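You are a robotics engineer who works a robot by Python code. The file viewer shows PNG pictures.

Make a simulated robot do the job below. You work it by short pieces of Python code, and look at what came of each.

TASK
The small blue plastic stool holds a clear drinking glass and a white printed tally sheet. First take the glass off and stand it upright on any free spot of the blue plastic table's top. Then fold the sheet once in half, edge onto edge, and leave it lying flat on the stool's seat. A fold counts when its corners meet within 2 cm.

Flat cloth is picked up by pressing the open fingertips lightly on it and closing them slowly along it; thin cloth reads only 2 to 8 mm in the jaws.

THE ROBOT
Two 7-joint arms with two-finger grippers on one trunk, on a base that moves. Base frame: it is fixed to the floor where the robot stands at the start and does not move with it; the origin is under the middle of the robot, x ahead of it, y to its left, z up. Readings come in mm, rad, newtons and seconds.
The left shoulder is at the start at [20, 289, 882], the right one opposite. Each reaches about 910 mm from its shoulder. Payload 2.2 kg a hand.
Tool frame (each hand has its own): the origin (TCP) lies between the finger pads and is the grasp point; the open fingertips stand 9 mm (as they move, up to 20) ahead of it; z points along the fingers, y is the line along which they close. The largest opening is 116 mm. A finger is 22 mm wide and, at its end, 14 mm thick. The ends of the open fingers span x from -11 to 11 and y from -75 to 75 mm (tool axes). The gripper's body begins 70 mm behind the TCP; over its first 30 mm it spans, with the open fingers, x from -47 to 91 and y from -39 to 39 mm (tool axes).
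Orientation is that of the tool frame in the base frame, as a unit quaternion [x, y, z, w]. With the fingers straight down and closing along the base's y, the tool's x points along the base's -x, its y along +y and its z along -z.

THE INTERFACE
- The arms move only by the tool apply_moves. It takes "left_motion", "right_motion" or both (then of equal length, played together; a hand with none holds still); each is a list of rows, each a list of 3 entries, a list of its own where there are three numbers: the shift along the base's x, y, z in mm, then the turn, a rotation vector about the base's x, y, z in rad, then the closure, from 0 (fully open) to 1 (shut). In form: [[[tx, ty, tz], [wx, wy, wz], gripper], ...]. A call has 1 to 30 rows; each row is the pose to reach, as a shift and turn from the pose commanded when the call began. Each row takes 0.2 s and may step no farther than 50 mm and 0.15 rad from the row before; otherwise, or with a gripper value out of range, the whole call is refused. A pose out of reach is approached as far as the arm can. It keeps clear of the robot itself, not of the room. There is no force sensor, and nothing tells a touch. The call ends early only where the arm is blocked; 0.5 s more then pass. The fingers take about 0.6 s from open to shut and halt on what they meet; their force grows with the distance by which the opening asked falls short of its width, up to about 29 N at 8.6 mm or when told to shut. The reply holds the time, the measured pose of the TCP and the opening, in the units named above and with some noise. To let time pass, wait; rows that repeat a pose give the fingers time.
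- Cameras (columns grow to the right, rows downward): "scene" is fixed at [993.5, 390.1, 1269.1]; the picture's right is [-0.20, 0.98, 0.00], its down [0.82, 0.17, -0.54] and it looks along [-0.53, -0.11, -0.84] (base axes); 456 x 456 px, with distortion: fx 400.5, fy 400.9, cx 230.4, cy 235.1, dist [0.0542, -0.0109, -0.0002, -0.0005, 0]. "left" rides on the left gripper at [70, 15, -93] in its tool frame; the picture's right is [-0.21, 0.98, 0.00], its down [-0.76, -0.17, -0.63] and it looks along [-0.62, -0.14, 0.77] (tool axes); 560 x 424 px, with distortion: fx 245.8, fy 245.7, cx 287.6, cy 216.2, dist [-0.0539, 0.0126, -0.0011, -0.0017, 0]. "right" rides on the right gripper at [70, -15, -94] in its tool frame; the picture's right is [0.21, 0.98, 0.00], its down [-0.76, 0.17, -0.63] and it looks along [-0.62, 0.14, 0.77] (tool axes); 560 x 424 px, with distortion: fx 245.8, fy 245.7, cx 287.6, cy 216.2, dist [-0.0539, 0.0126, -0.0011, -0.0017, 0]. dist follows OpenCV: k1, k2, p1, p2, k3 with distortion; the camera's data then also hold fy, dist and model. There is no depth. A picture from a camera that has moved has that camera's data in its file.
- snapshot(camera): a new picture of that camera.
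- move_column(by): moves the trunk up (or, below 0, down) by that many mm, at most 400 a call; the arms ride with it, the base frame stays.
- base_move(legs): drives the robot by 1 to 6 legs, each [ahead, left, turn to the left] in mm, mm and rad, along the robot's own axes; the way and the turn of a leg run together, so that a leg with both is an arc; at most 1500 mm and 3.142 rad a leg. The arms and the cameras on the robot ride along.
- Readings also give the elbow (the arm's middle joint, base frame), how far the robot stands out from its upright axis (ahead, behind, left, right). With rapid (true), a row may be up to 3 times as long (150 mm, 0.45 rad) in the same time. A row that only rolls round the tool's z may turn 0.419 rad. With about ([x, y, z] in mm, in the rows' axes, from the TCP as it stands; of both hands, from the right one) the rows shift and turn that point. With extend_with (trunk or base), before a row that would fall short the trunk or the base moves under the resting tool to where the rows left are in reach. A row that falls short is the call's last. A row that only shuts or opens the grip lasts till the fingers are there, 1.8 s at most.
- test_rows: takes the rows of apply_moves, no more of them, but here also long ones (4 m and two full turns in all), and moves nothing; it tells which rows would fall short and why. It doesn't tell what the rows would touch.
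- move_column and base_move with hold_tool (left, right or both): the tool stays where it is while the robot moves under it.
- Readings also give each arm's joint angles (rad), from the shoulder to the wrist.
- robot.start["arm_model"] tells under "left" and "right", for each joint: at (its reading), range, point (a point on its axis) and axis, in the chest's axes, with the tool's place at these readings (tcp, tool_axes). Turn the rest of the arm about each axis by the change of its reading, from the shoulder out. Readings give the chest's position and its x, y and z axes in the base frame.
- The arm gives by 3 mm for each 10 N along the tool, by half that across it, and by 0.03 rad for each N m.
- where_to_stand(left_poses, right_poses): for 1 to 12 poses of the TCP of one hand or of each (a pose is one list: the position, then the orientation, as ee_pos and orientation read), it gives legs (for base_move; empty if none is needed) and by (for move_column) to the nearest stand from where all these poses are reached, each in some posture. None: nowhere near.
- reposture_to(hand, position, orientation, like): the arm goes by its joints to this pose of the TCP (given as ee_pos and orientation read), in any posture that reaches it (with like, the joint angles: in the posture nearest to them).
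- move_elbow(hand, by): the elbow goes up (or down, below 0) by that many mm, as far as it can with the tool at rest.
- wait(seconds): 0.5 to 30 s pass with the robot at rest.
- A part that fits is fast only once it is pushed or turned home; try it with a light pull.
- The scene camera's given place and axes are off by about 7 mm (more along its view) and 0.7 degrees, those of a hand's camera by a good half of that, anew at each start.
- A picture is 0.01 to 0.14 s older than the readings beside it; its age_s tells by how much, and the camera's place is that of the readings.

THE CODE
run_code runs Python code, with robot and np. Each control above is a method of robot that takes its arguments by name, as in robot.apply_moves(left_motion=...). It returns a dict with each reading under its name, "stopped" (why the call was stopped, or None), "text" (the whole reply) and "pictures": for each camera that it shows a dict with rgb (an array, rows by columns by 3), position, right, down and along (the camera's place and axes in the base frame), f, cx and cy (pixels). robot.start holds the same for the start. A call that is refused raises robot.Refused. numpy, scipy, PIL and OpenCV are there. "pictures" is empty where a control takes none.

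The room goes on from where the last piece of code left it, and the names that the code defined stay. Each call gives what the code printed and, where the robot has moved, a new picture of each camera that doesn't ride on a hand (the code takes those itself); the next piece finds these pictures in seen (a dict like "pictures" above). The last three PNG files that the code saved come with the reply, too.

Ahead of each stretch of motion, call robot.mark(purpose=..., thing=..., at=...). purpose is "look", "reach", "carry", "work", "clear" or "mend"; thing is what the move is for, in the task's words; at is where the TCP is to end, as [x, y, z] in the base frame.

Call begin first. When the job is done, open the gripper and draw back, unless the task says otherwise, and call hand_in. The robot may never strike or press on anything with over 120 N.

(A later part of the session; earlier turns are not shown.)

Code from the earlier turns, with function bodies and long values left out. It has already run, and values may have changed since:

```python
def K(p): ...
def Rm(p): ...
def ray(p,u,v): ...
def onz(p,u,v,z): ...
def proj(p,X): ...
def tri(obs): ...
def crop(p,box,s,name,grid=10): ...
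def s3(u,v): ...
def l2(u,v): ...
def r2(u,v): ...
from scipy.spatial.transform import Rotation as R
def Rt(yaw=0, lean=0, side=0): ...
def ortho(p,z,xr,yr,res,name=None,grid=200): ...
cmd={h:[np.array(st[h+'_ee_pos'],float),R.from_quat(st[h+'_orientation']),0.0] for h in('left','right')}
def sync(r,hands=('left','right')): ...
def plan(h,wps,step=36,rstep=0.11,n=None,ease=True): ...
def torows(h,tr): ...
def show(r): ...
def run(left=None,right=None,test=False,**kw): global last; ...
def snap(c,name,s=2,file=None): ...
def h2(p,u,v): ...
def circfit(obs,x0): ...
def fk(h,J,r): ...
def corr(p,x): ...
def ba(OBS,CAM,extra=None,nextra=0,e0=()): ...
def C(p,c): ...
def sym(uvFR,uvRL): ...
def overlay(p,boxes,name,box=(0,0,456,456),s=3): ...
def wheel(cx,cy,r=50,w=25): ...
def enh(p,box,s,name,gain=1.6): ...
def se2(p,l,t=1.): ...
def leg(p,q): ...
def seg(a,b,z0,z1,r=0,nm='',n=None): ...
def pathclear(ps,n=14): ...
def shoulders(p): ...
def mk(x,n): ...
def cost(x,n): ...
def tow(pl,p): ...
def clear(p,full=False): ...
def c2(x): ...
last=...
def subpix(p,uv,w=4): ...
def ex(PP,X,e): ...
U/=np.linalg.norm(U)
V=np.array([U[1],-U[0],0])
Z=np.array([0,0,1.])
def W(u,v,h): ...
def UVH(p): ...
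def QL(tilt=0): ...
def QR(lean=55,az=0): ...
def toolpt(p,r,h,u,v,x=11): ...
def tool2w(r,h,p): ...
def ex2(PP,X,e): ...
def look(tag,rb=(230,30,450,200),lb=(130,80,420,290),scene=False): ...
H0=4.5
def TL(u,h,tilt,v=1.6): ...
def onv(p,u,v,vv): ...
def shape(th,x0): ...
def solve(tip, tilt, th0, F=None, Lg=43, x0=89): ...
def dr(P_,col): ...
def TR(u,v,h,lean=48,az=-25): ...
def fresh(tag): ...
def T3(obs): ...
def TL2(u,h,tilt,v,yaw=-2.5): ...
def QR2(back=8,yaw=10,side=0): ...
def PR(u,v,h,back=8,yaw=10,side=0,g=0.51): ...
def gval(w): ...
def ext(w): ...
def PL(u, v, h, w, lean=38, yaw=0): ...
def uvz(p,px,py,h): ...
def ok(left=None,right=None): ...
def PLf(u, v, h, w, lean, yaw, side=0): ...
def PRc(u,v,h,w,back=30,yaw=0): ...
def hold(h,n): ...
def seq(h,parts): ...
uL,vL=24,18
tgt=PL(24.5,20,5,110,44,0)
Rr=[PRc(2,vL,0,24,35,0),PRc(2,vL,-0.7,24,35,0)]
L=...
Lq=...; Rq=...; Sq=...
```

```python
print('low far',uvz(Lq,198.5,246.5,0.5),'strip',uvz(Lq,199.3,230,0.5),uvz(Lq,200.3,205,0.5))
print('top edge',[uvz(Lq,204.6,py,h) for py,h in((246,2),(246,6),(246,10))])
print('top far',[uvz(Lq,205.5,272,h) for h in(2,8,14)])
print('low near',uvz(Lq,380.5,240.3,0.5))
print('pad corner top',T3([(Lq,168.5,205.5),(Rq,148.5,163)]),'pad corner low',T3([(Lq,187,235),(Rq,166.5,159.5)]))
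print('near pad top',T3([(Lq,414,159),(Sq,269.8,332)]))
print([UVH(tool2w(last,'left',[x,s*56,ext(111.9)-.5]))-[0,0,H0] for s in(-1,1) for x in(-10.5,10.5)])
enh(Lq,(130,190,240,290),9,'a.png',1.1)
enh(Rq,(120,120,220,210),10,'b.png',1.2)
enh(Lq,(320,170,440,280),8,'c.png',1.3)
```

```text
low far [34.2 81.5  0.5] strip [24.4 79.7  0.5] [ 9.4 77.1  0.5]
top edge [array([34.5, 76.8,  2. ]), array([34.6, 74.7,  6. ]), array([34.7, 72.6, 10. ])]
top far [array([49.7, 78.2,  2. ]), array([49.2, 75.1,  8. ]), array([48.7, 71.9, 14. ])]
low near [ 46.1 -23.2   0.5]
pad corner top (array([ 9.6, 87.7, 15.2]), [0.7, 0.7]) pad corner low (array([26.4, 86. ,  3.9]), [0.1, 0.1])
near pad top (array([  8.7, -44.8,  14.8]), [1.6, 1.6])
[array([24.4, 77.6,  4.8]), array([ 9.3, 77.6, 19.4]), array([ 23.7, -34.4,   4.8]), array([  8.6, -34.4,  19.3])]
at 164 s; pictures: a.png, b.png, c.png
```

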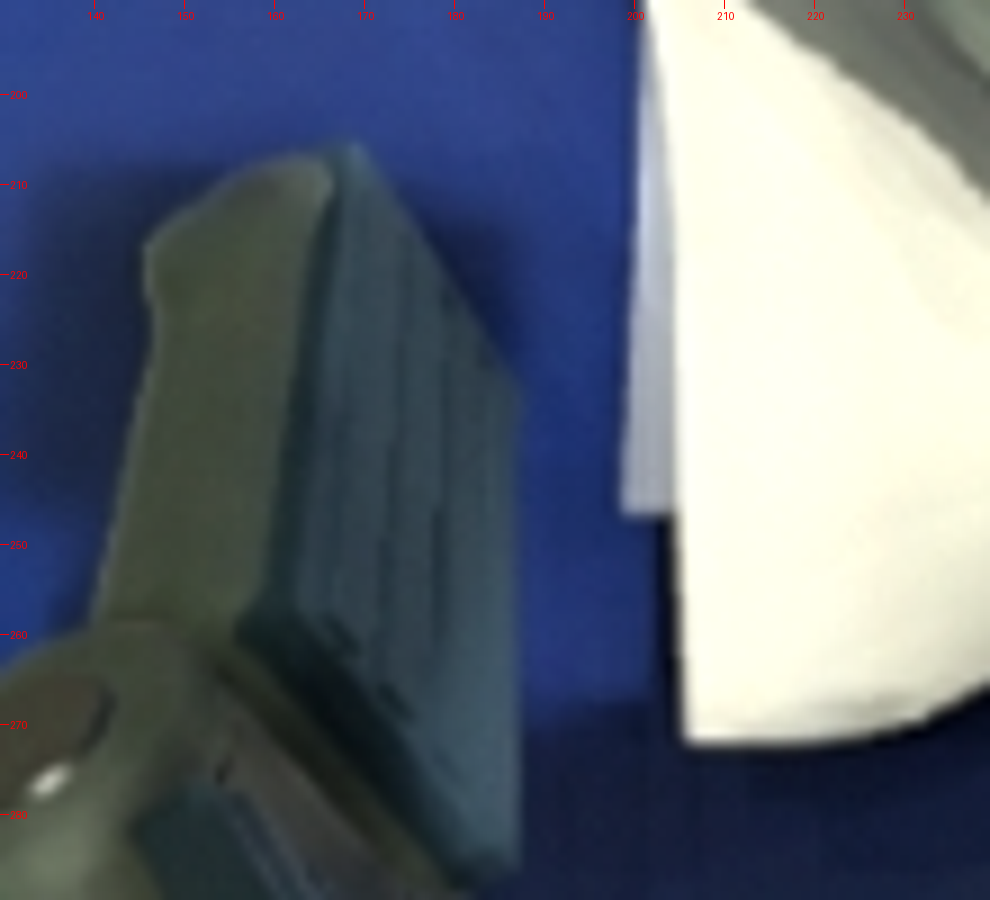

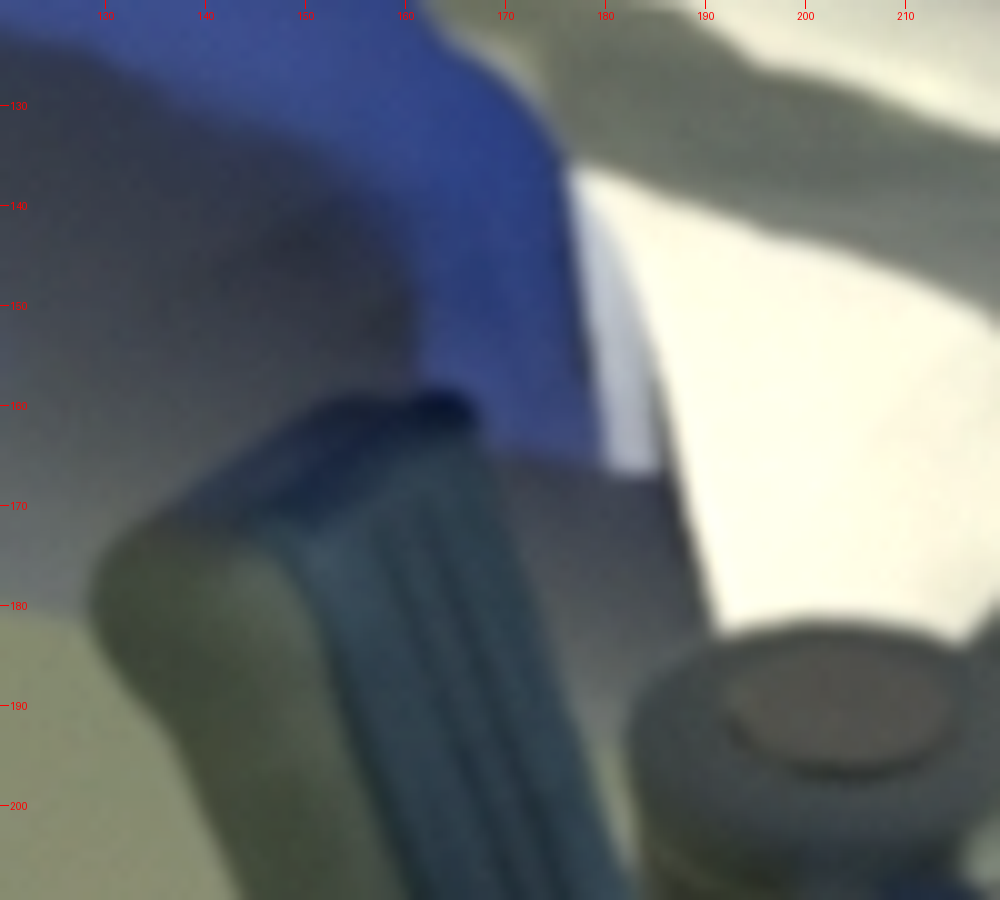

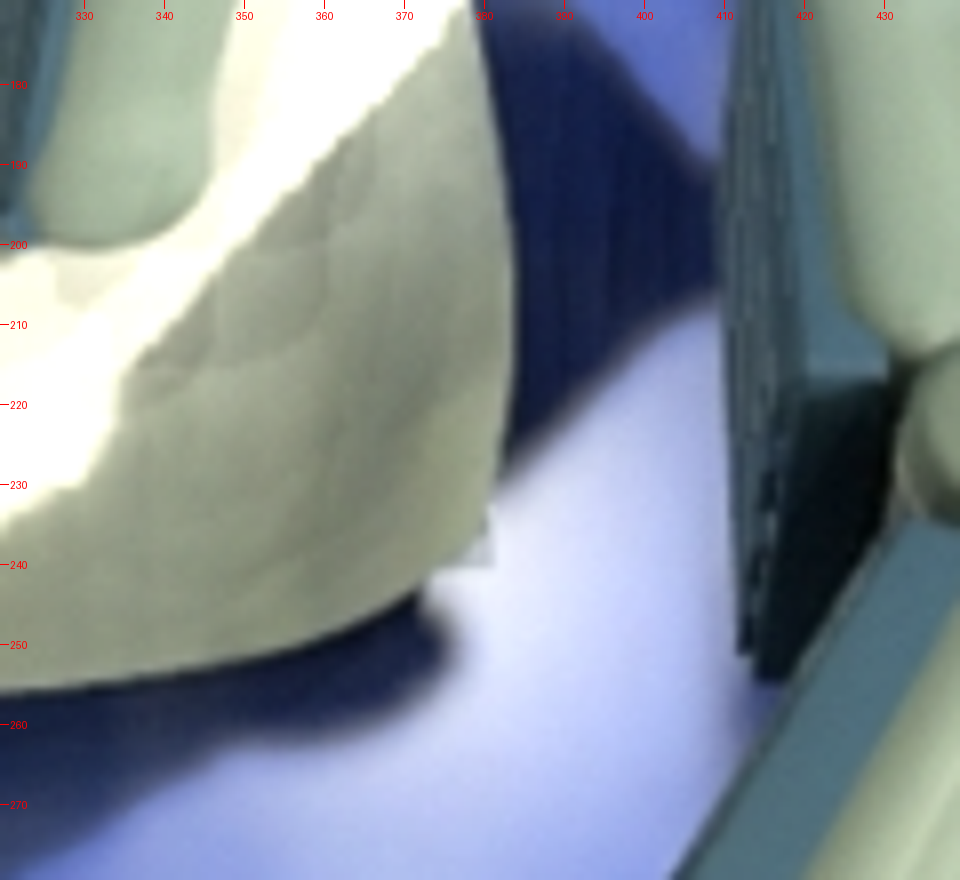

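```python
def about(pose,pt,rv,sh):
    Q=R.from_rotvec(rv);return (pt+Q.apply(pose[0]-pt)+sh,Q*pose[1],pose[2])
def D(du,dv,dh): return du*U+dv*V+dh*Z
pt=W(26.4,86,H0+3.9)
p1=about(cmd['left'],pt,U*np.radians(1.2),D(2.6,-8.3,-1.4))
robot.mark(purpose="mend",thing="tally sheet",at=p1[0].round(0).tolist())
L=plan('left',[p1],n=3)
print(ok(left=L))
r=run(left=L)
print('defl',np.array(r['left_ee_pos'])-cmd['left'][0],np.array(r['right_ee_pos'])-cmd['right'][0])
Lq,Rq,Sq=fresh('x7')
enh(Lq,(130,190,240,290),9,'a.png',1.1)
enh(Rq,(130,120,230,210),10,'b.png',1.2)
enh(Sq,(235,325,315,400),12,'c.png',1.0)
```

```text
OK
t 164.7 stopped None
  left [722.5, 443.7, 379.7] [0.729, -0.573, 0.288, 0.239] open 111.9 cmd [722.5 446.1 379.9] J [1.435, 0.0, 0.131, 0.829, 0.173, -1.314, 0.354] elbow [624.8, 375.2, 779.7]
  right [734.1, 420.0, 383.6] [0.748, -0.592, -0.235, -0.186] open 23.4 cmd [733.9 420.6 382.3] J [1.1, -0.251, 1.147, 1.211, 0.536, 1.031, -1.606] elbow [1061.1, 236.7, 692.0]
  base [826.7, -47.2, 1.381] trunk [-3.0, 487.0] out [656.0, 294.0, 347.0, 357.0]
defl [ 0.04327703 -2.39061575 -0.17449729] [ 0.18315787 -0.56279395  1.31185682]
at 165 s; pictures: scene, a.png, b.png, c.png
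```

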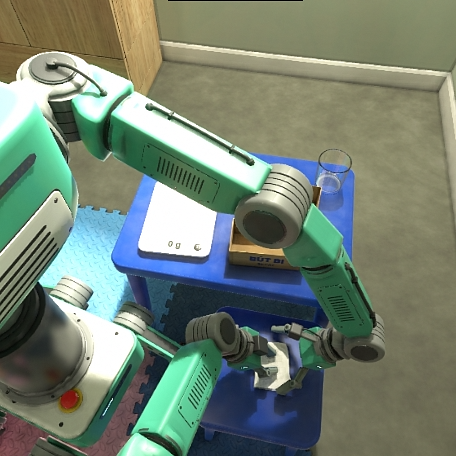

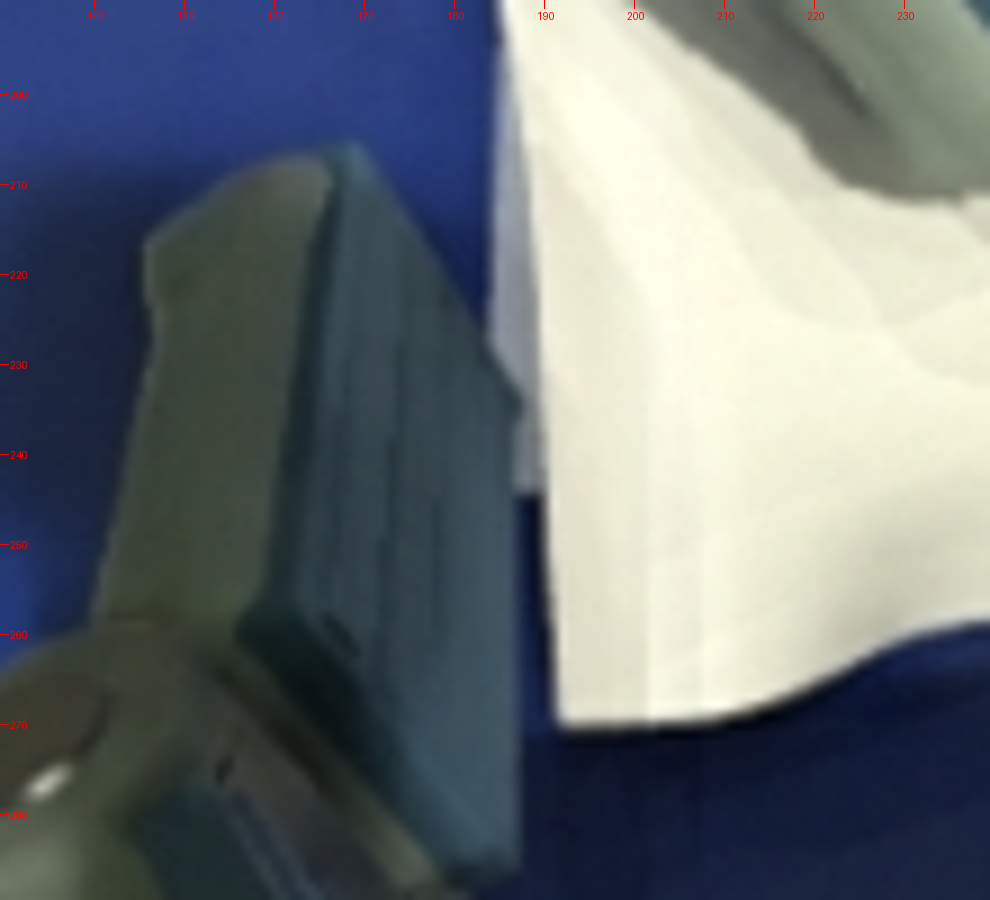

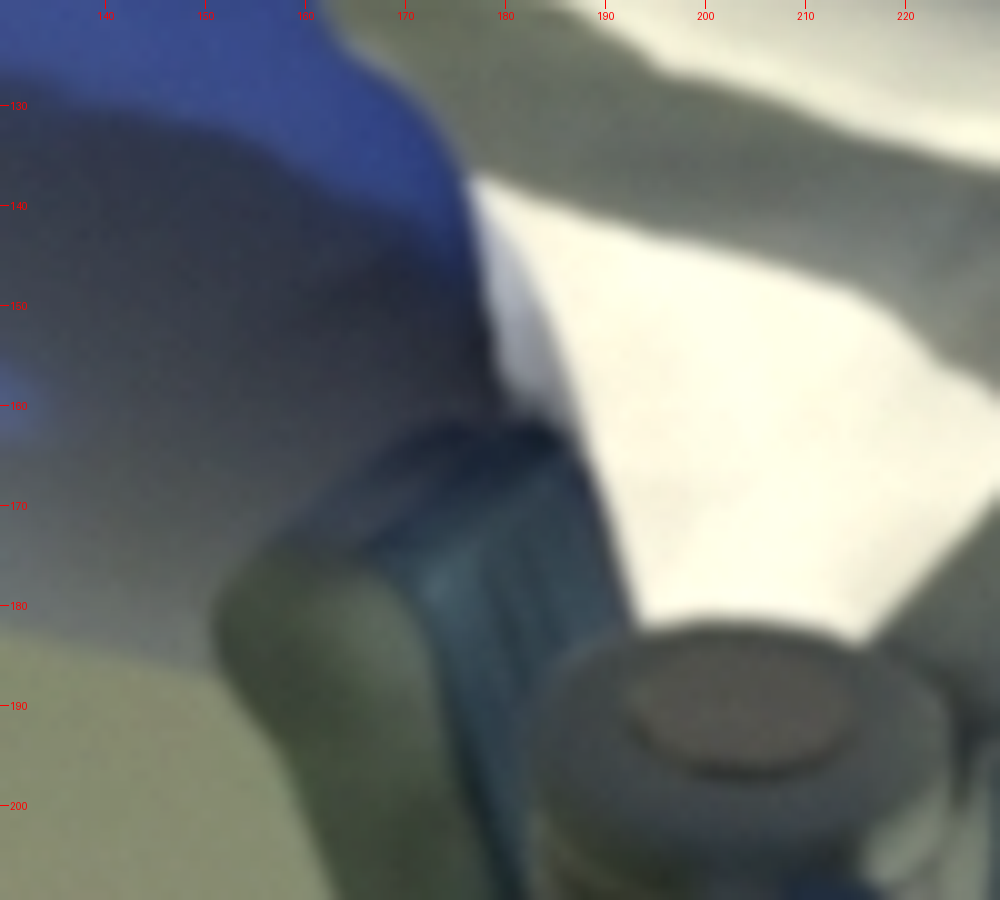

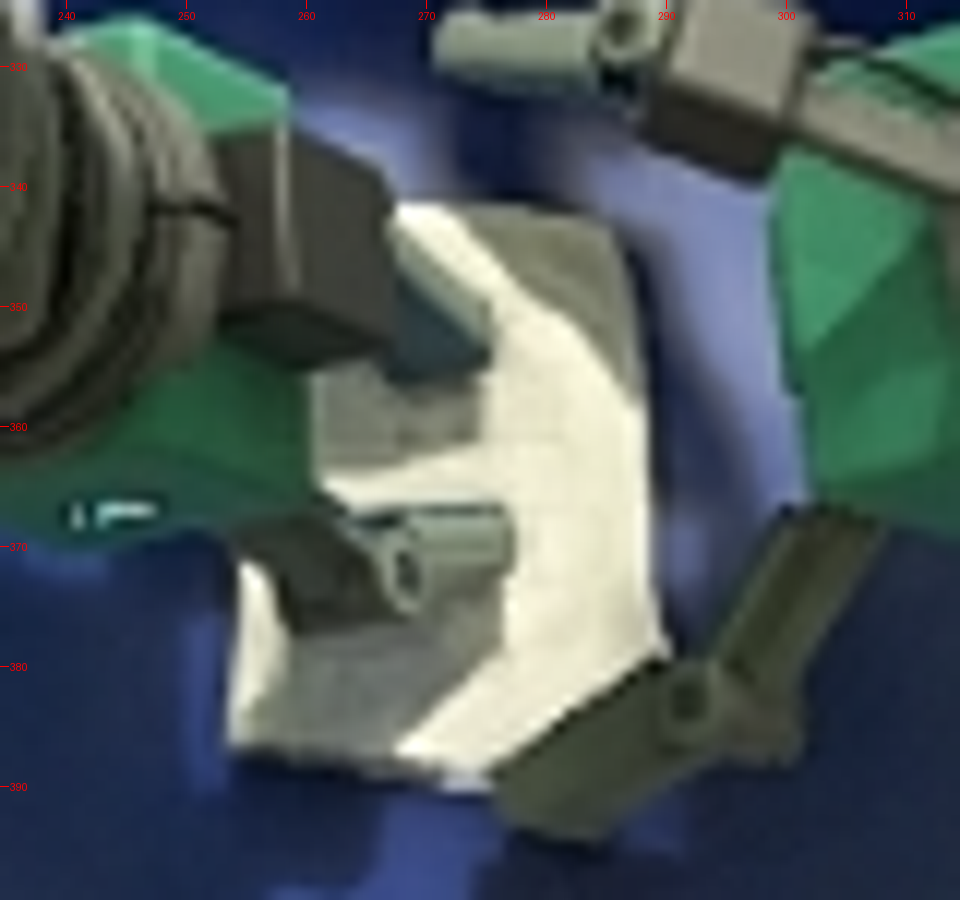

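```python
print('pad corner low',T3([(Lq,187,235),(Rq,186,163)]))
p2=about(cmd['left'],pt,np.zeros(3),D(0,-0.7,-3.5))
L=plan('left',[p2],n=2)
r=run(left=L)
print('defl',np.array(r['left_ee_pos'])-cmd['left'][0],np.array(r['right_ee_pos'])-cmd['right'][0])
Lq,Rq,Sq=fresh('x8')
enh(Lq,(130,190,240,290),9,'a.png',1.1)
enh(Rq,(130,120,230,210),10,'b.png',1.2)
enh(Lq,(100,60,460,340),3,'c.png',1.0)
```

```text
pad corner low (array([28.7, 76.3,  3.1]), [0.7, 0.7])
t 165.4 stopped None
  left [721.9, 444.3, 377.7] [0.729, -0.573, 0.288, 0.239] open 111.9 cmd [721.8 445.9 376.4] J [1.422, -0.002, 0.131, 0.813, 0.173, -1.318, 0.354] elbow [622.4, 376.2, 773.7]
  right [734.1, 420.0, 383.6] [0.748, -0.592, -0.235, -0.186] open 23.4 cmd [733.9 420.6 382.3] J [1.1, -0.251, 1.147, 1.211, 0.536, 1.031, -1.606] elbow [1061.1, 236.7, 692.0]
  base [826.7, -47.1, 1.381] trunk [-3.0, 487.0] out [656.0, 294.0, 347.0, 357.0]
defl [ 0.12517494 -1.63245369  1.32550271] [ 0.18315787 -0.56279395  1.31185682]
at 165 s; pictures: scene, a.png, b.png, c.png
```

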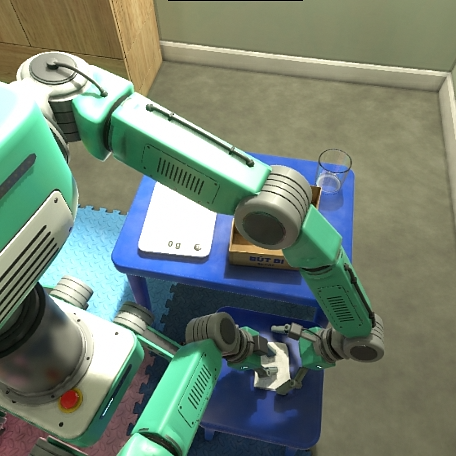

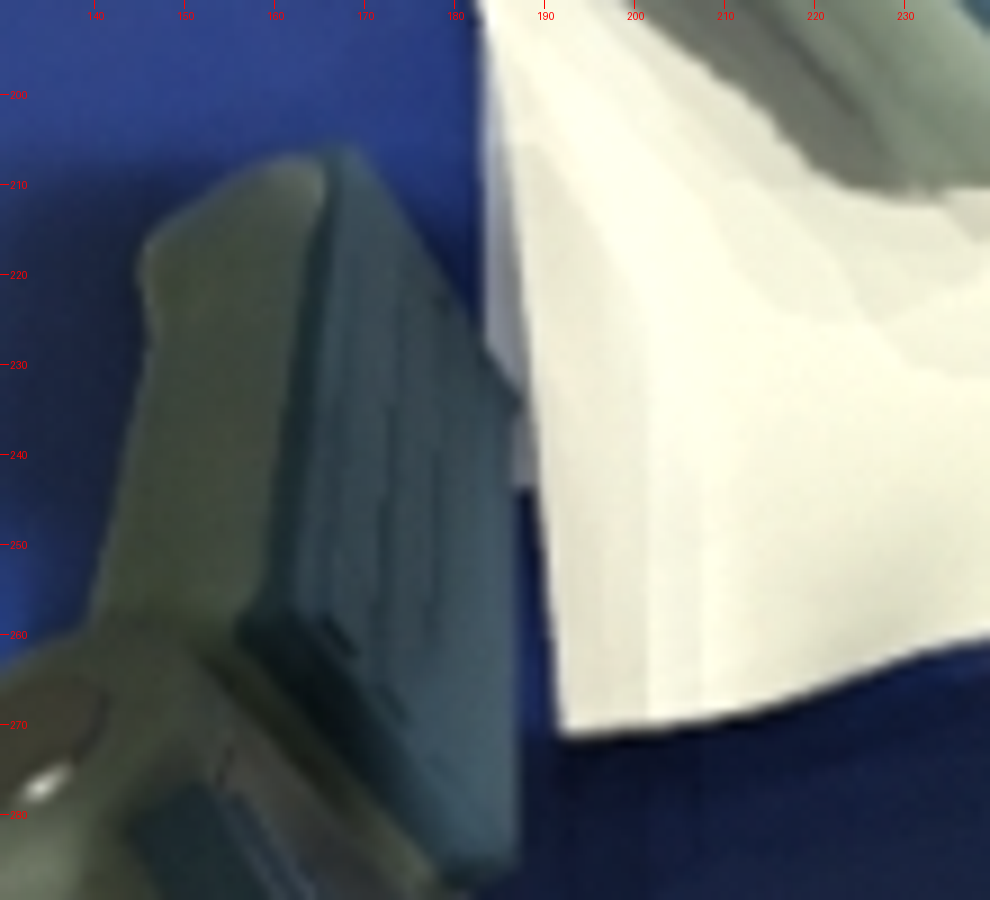

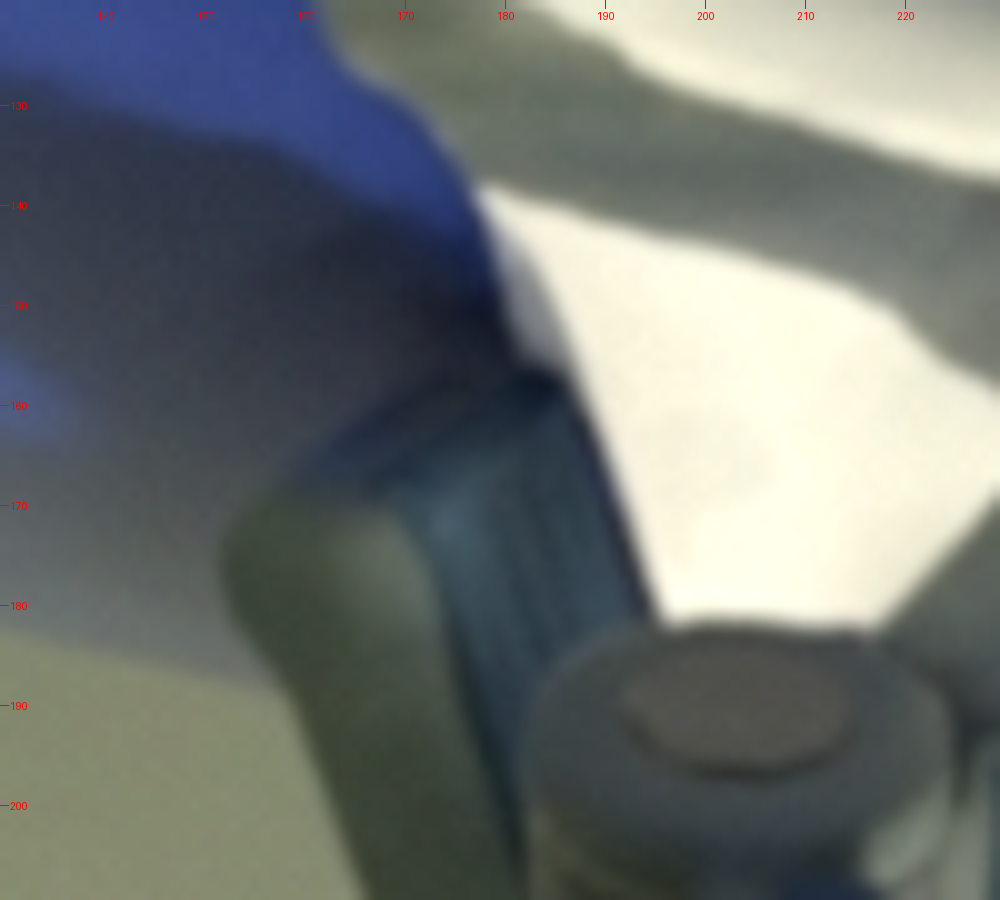

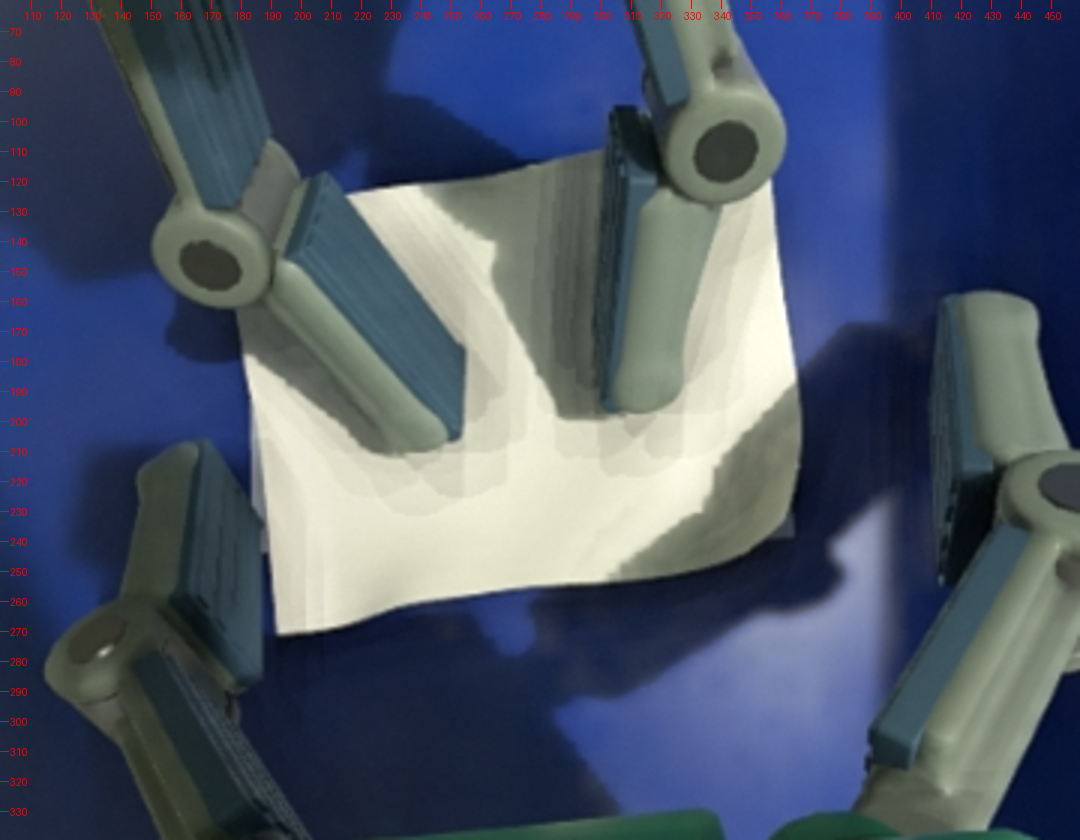

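```python
robot.mark(purpose="mend",thing="tally sheet",at=PRc(-9.5,vL-1.5,-0.7,24,35,0)[0].round(0).tolist())
Rr=plan('right',[PRc(-4.5,vL-1.0,-0.7,24,35,0)],n=4)
L=[about(cmd['left'],pt,np.zeros(3),D(0,0,-0.7))]
print(ok(left=L,right=Rr))
r=run(left=L,right=Rr)
print('defl',np.array(r['left_ee_pos'])-cmd['left'][0],np.array(r['right_ee_pos'])-cmd['right'][0])
Lq,Rq,Sq=fresh('x9')
enh(Lq,(130,190,240,290),9,'a.png',1.1)
enh(Rq,(120,60,460,320),3,'b.png',1.1)
enh(Lq,(100,60,460,340),3,'c.png',1.0)
```

```text
OK
t 166.3 stopped None
  left [722.0, 445.2, 378.1] [0.729, -0.573, 0.289, 0.238] open 111.9 cmd [721.8 445.9 375.7] J [1.424, 0.0, 0.131, 0.815, 0.171, -1.318, 0.351] elbow [623.3, 375.7, 775.1]
  right [733.0, 416.0, 383.3] [0.748, -0.592, -0.236, -0.187] open 23.4 cmd [734.4 414.  382.3] J [1.1, -0.248, 1.141, 1.23, 0.525, 1.045, -1.59] elbow [1056.5, 238.5, 691.4]
  base [826.7, -47.1, 1.381] trunk [-3.0, 487.0] out [655.0, 294.0, 347.0, 357.0]
defl [ 0.22517494 -0.73245369  2.42550271] [-1.41135001  1.99506103  1.01185682]
at 166 s; pictures: scene, a.png, b.png, c.png
```

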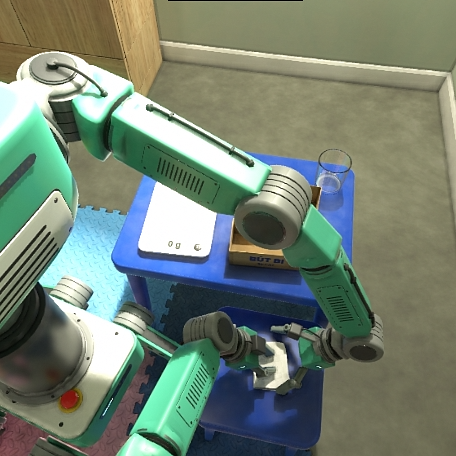

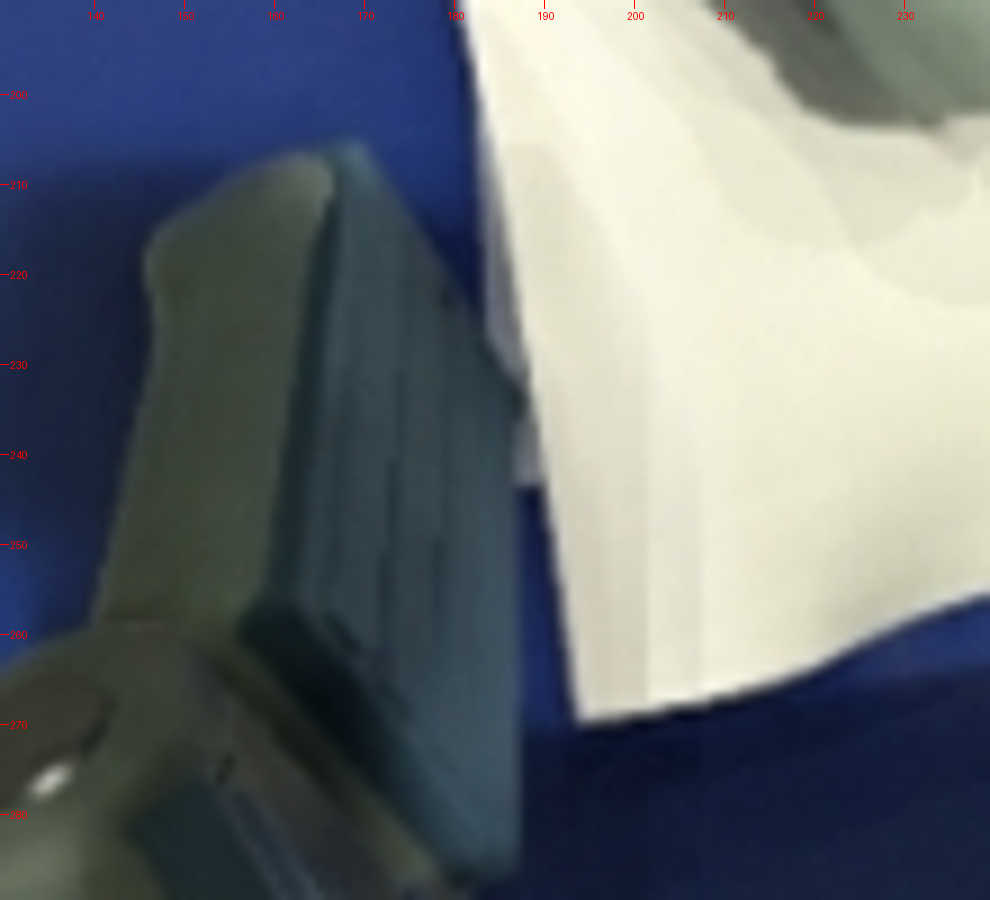

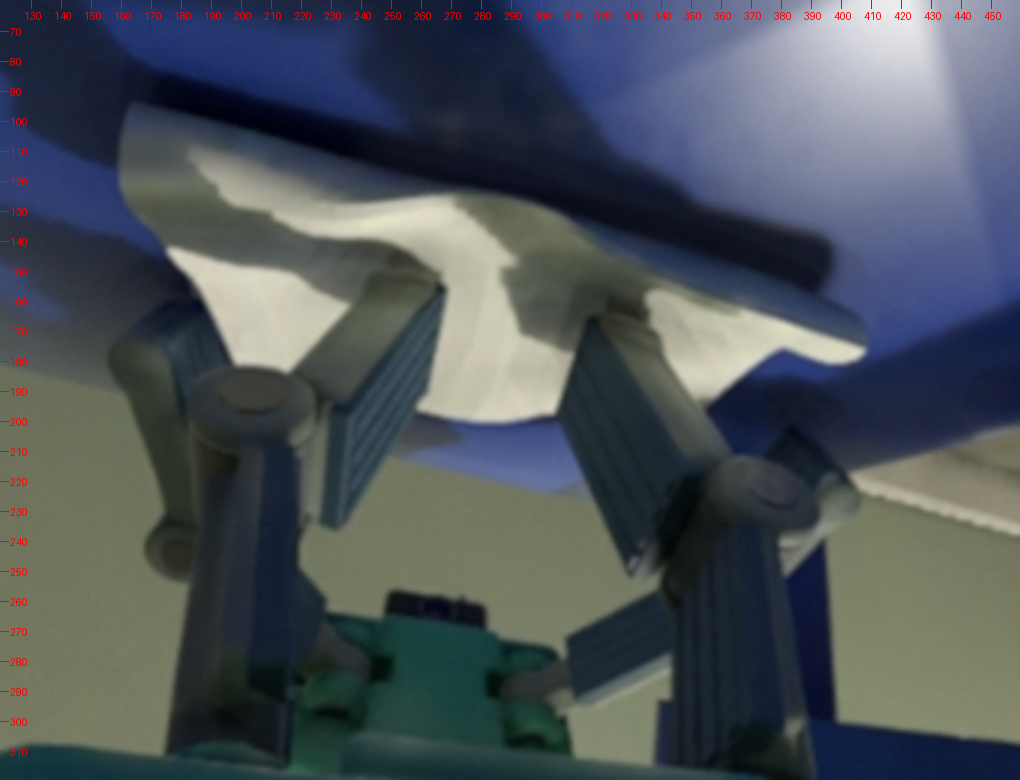

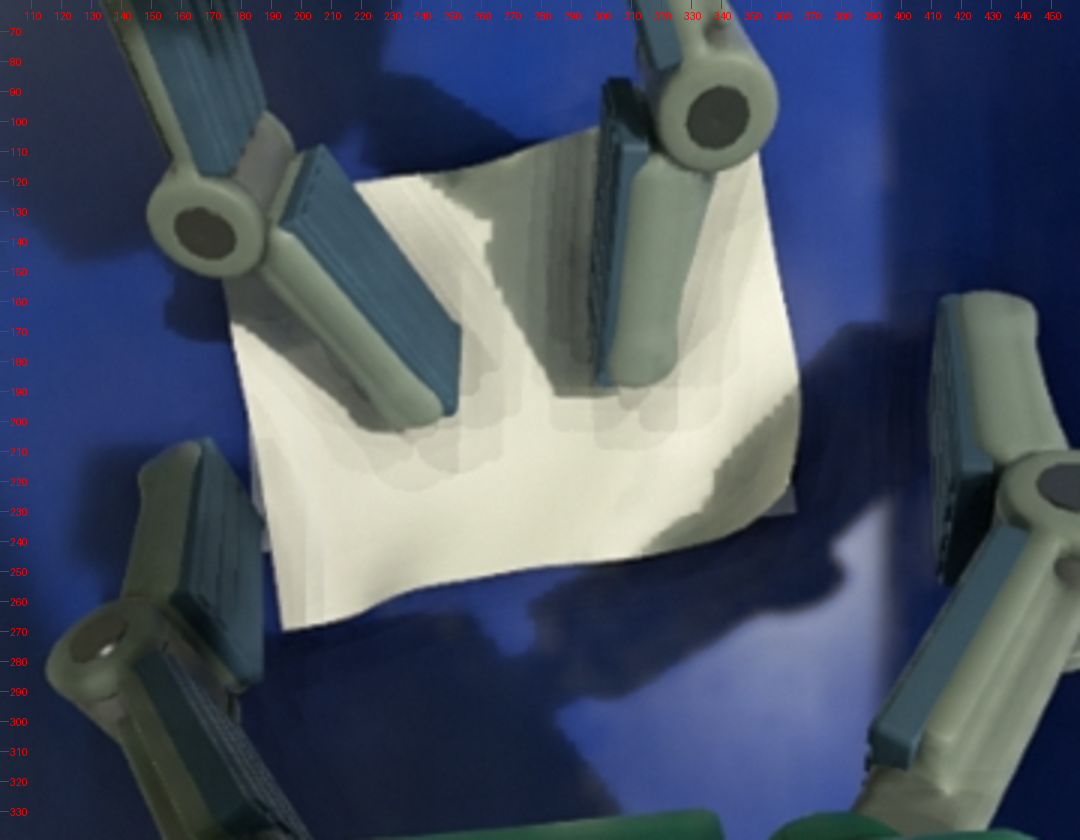

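```python
tg=PRc(-14,58,24,3,32,0)
robot.mark(purpose="mend",thing="tally sheet",at=tg[0].round(0).tolist())
Rr=plan('right',[PRc(-5,vL,14,24,35,0),PRc(-8,30,27,14,34,0),tg],step=14)
print(ok(right=Rr))
if ok(right=Rr)=='OK':
    r=run(right=Rr)
    print('defl',np.array(r['left_ee_pos'])-cmd['left'][0],np.array(r['right_ee_pos'])-cmd['right'][0])
    Lq,Rq,Sq=fresh('y0')
    enh(Sq,(235,325,315,400),12,'a.png',1.0)
    enh(Rq,(160,40,500,300),3,'b.png',1.1)
    enh(Lq,(100,60,460,340),3,'c.png',1.0)
```

```text
OK
t 168.6 stopped None
  left [722.1, 445.5, 378.0] [0.729, -0.573, 0.289, 0.238] open 111.9 cmd [721.8 445.9 375.7] J [1.428, 0.0, 0.131, 0.82, 0.173, -1.314, 0.351] elbow [621.6, 377.7, 775.6]
  right [774.7, 415.4, 405.3] [0.754, -0.598, -0.213, -0.17] open 3.3 cmd [776.1 415.6 406.3] J [1.18, -0.131, 1.171, 1.396, 0.616, 1.084, -1.623] elbow [1101.4, 250.9, 713.3]
  base [826.7, -47.1, 1.381] trunk [-3.0, 487.0] out [656.0, 294.0, 347.0, 352.0]
defl [ 0.32517494 -0.43245369  2.32550271] [-1.43142911 -0.19296333 -0.9866156 ]
at 169 s; pictures: scene, a.png, b.png, c.png
```

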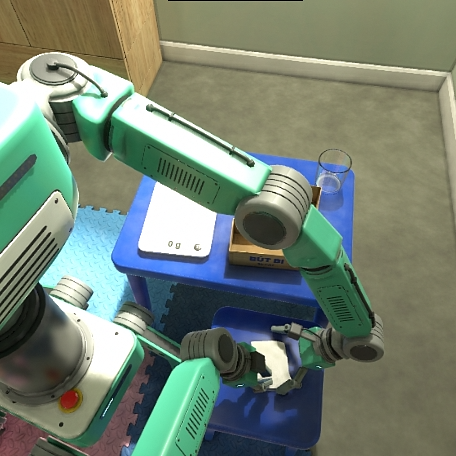

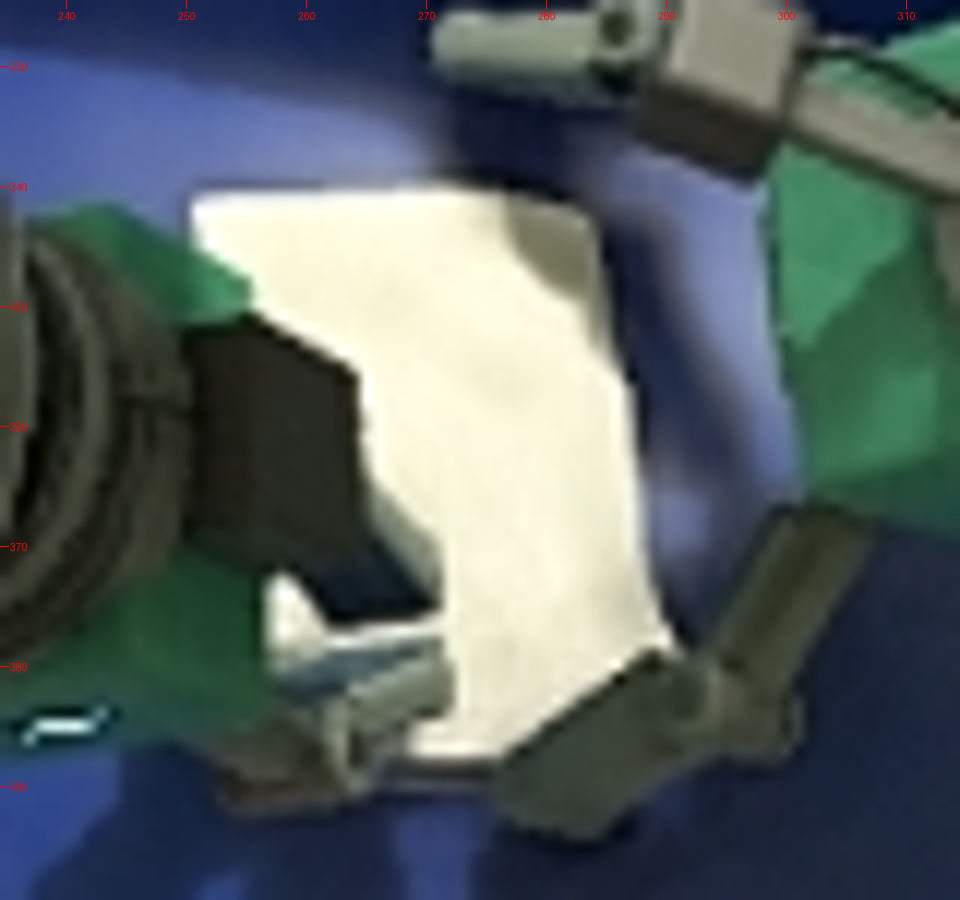

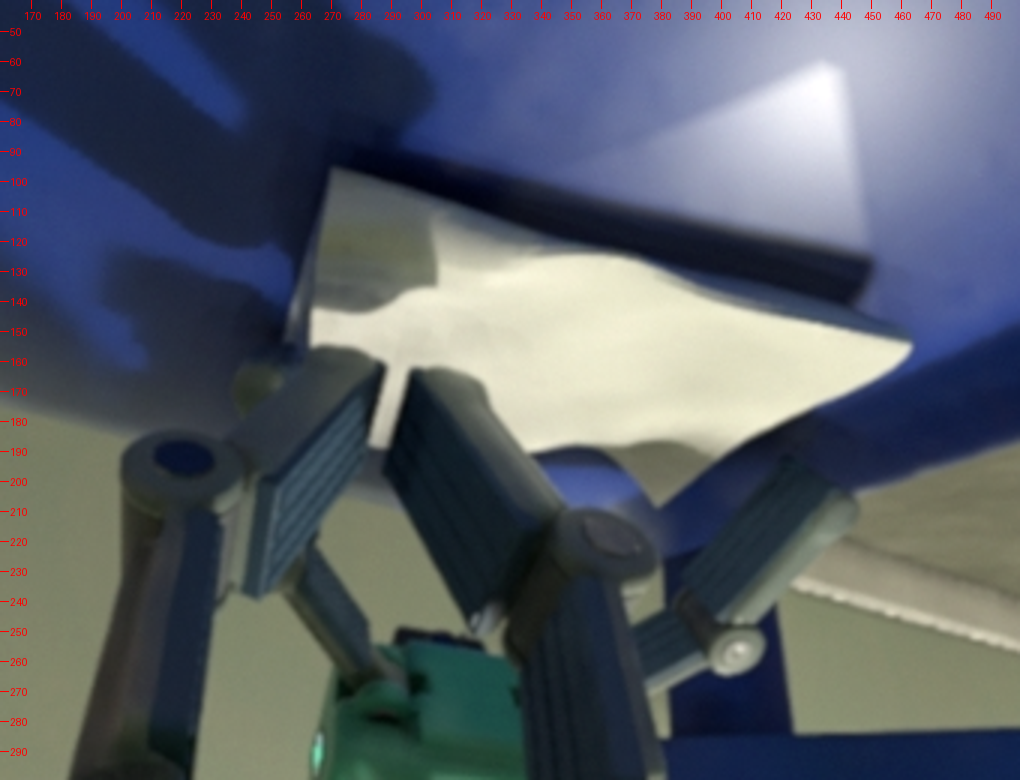

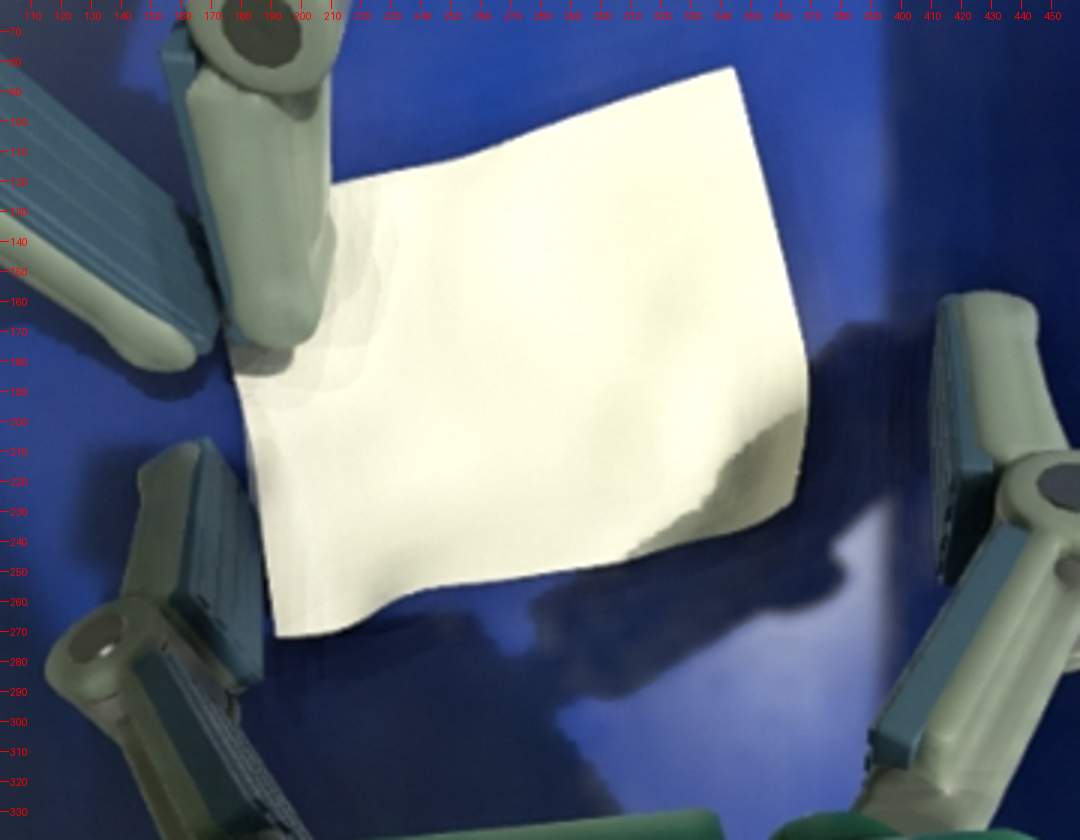

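```python
print('fold near',T3([(Lq,344,82),(Rq,463.5,155),(Sq,250.5,341.3)]))
print('top near',T3([(Lq,363.7,227),(Sq,283.8,342.3)]))
print('foot far',[uvz(Rq,270,95.5,h) for h in(0,2,5,8)])
print('top far',[uvz(Lq,191.5,272,h) for h in(2,8,14)])
print('fold line L',[uvz(Lq,px,py,10) for px,py in((210,121),(250,113),(280,103),(310,93))])
print('R tips',[UVH(tool2w(last,'right',[x,0,ext(3)-.5]))-[0,0,H0] for x in(10.5,-10.5)])
enh(Rq,(230,80,330,180),10,'a.png',1.3)
enh(Lq,(150,160,250,280),8,'b.png',0.9)
```

```text
fold near (array([-35.2, -26.1,  12.7]), [0.6, 0.7, 1.0])
top near (array([ 39.7, -22.7,  12.4]), [0.4, 0.4])
foot far [array([-27.6,  74.1,   0. ]), array([-29.7,  74.1,   2. ]), array([-32.7,  74. ,   5. ]), array([-35.8,  74. ,   8. ])]
top far [array([50.5, 74.2,  2. ]), array([50.1, 70.7,  8. ]), array([49.6, 67.3, 14. ])]
fold line L [array([-31.1,  48.6,  10. ]), array([-30.5,  25.4,  10. ]), array([-32.3,   8.3,  10. ]), array([-34.3,  -8.3,  10. ])]
R tips [array([-14. ,  56.6,  23. ]), array([ 3.9, 56.6, 34. ])]
at 169 s; pictures: a.png, b.png
```

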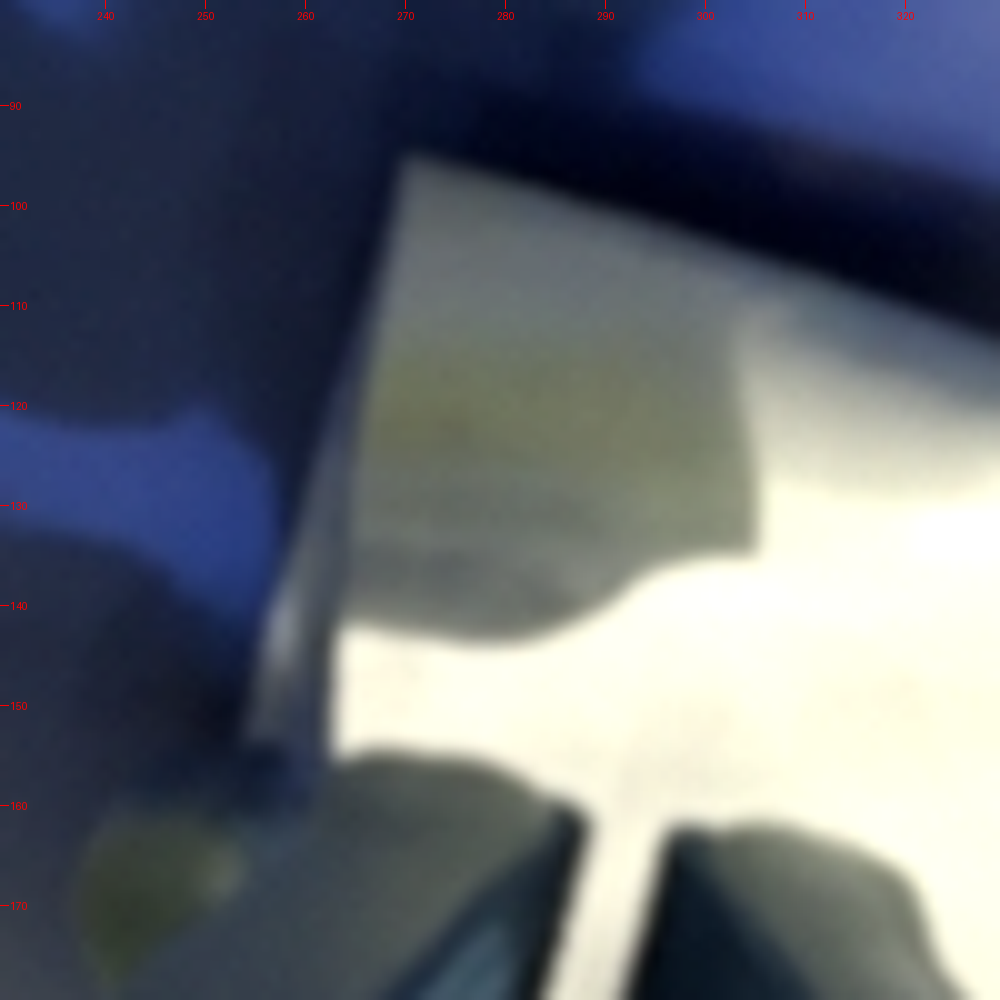

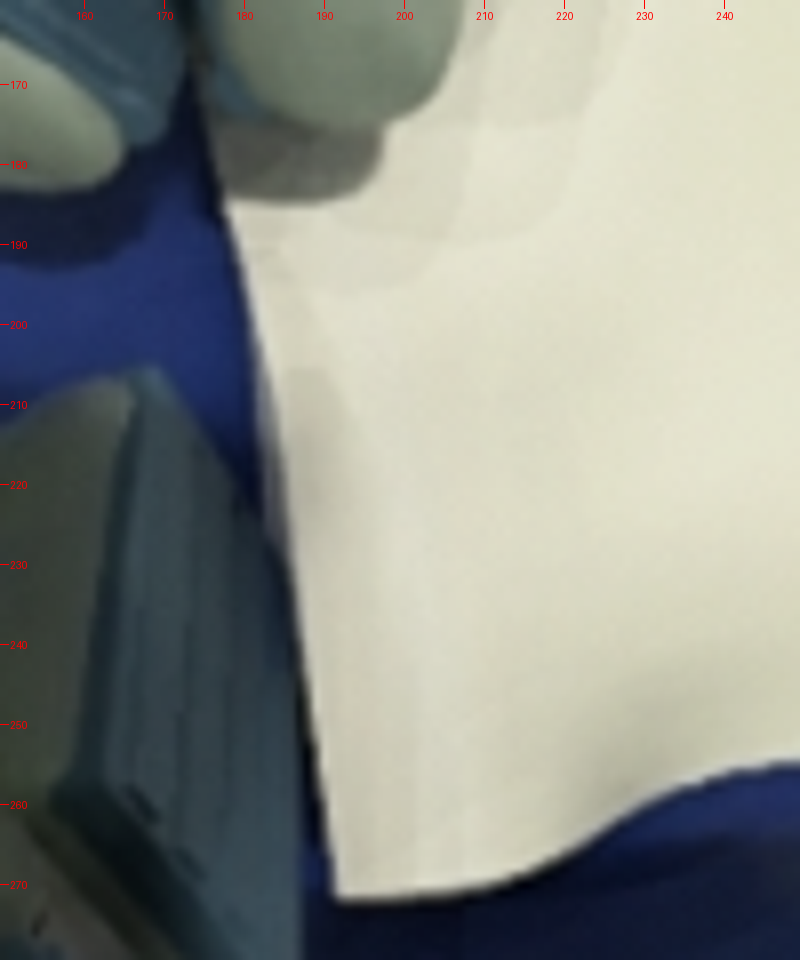

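```python
tg=PRc(-20,60,5.5,3,32,0)
robot.mark(purpose="mend",thing="tally sheet",at=tg[0].round(0).tolist())
Rr=plan('right',[PRc(-8,60,16,3,32,0),PRc(-11,60,9,3,32,0),tg],step=5)
print(ok(right=Rr),len(Rr))
if ok(right=Rr)=='OK':
    r=run(right=Rr)
    print('defl',np.array(r['left_ee_pos'])-cmd['left'][0],np.array(r['right_ee_pos'])-cmd['right'][0])
    Lq,Rq,Sq=fresh('y1')
    enh(Sq,(235,325,315,400),12,'a.png',1.0)
    enh(Rq,(160,40,500,300),3,'b.png',1.1)
    enh(Lq,(100,60,460,340),3,'c.png',1.0)
```

```text
OK 8
t 170.4 stopped None
  left [722.2, 445.5, 377.9] [0.729, -0.573, 0.289, 0.238] open 111.9 cmd [721.8 445.9 375.7] J [1.426, 0.0, 0.131, 0.819, 0.173, -1.316, 0.351] elbow [621.6, 377.7, 775.6]
  right [780.1, 410.0, 388.1] [0.754, -0.598, -0.213, -0.17] open 3.3 cmd [779.4 410.2 387.8] J [1.141, -0.127, 1.161, 1.372, 0.578, 1.065, -1.62] elbow [1105.6, 246.1, 697.5]
  base [826.7, -47.1, 1.381] trunk [-3.0, 487.0] out [656.0, 294.0, 347.0, 352.0]
defl [ 0.42517494 -0.43245369  2.22550271] [ 0.6646163  -0.20001571  0.3133844 ]
at 170 s; pictures: scene, a.png, b.png, c.png
```

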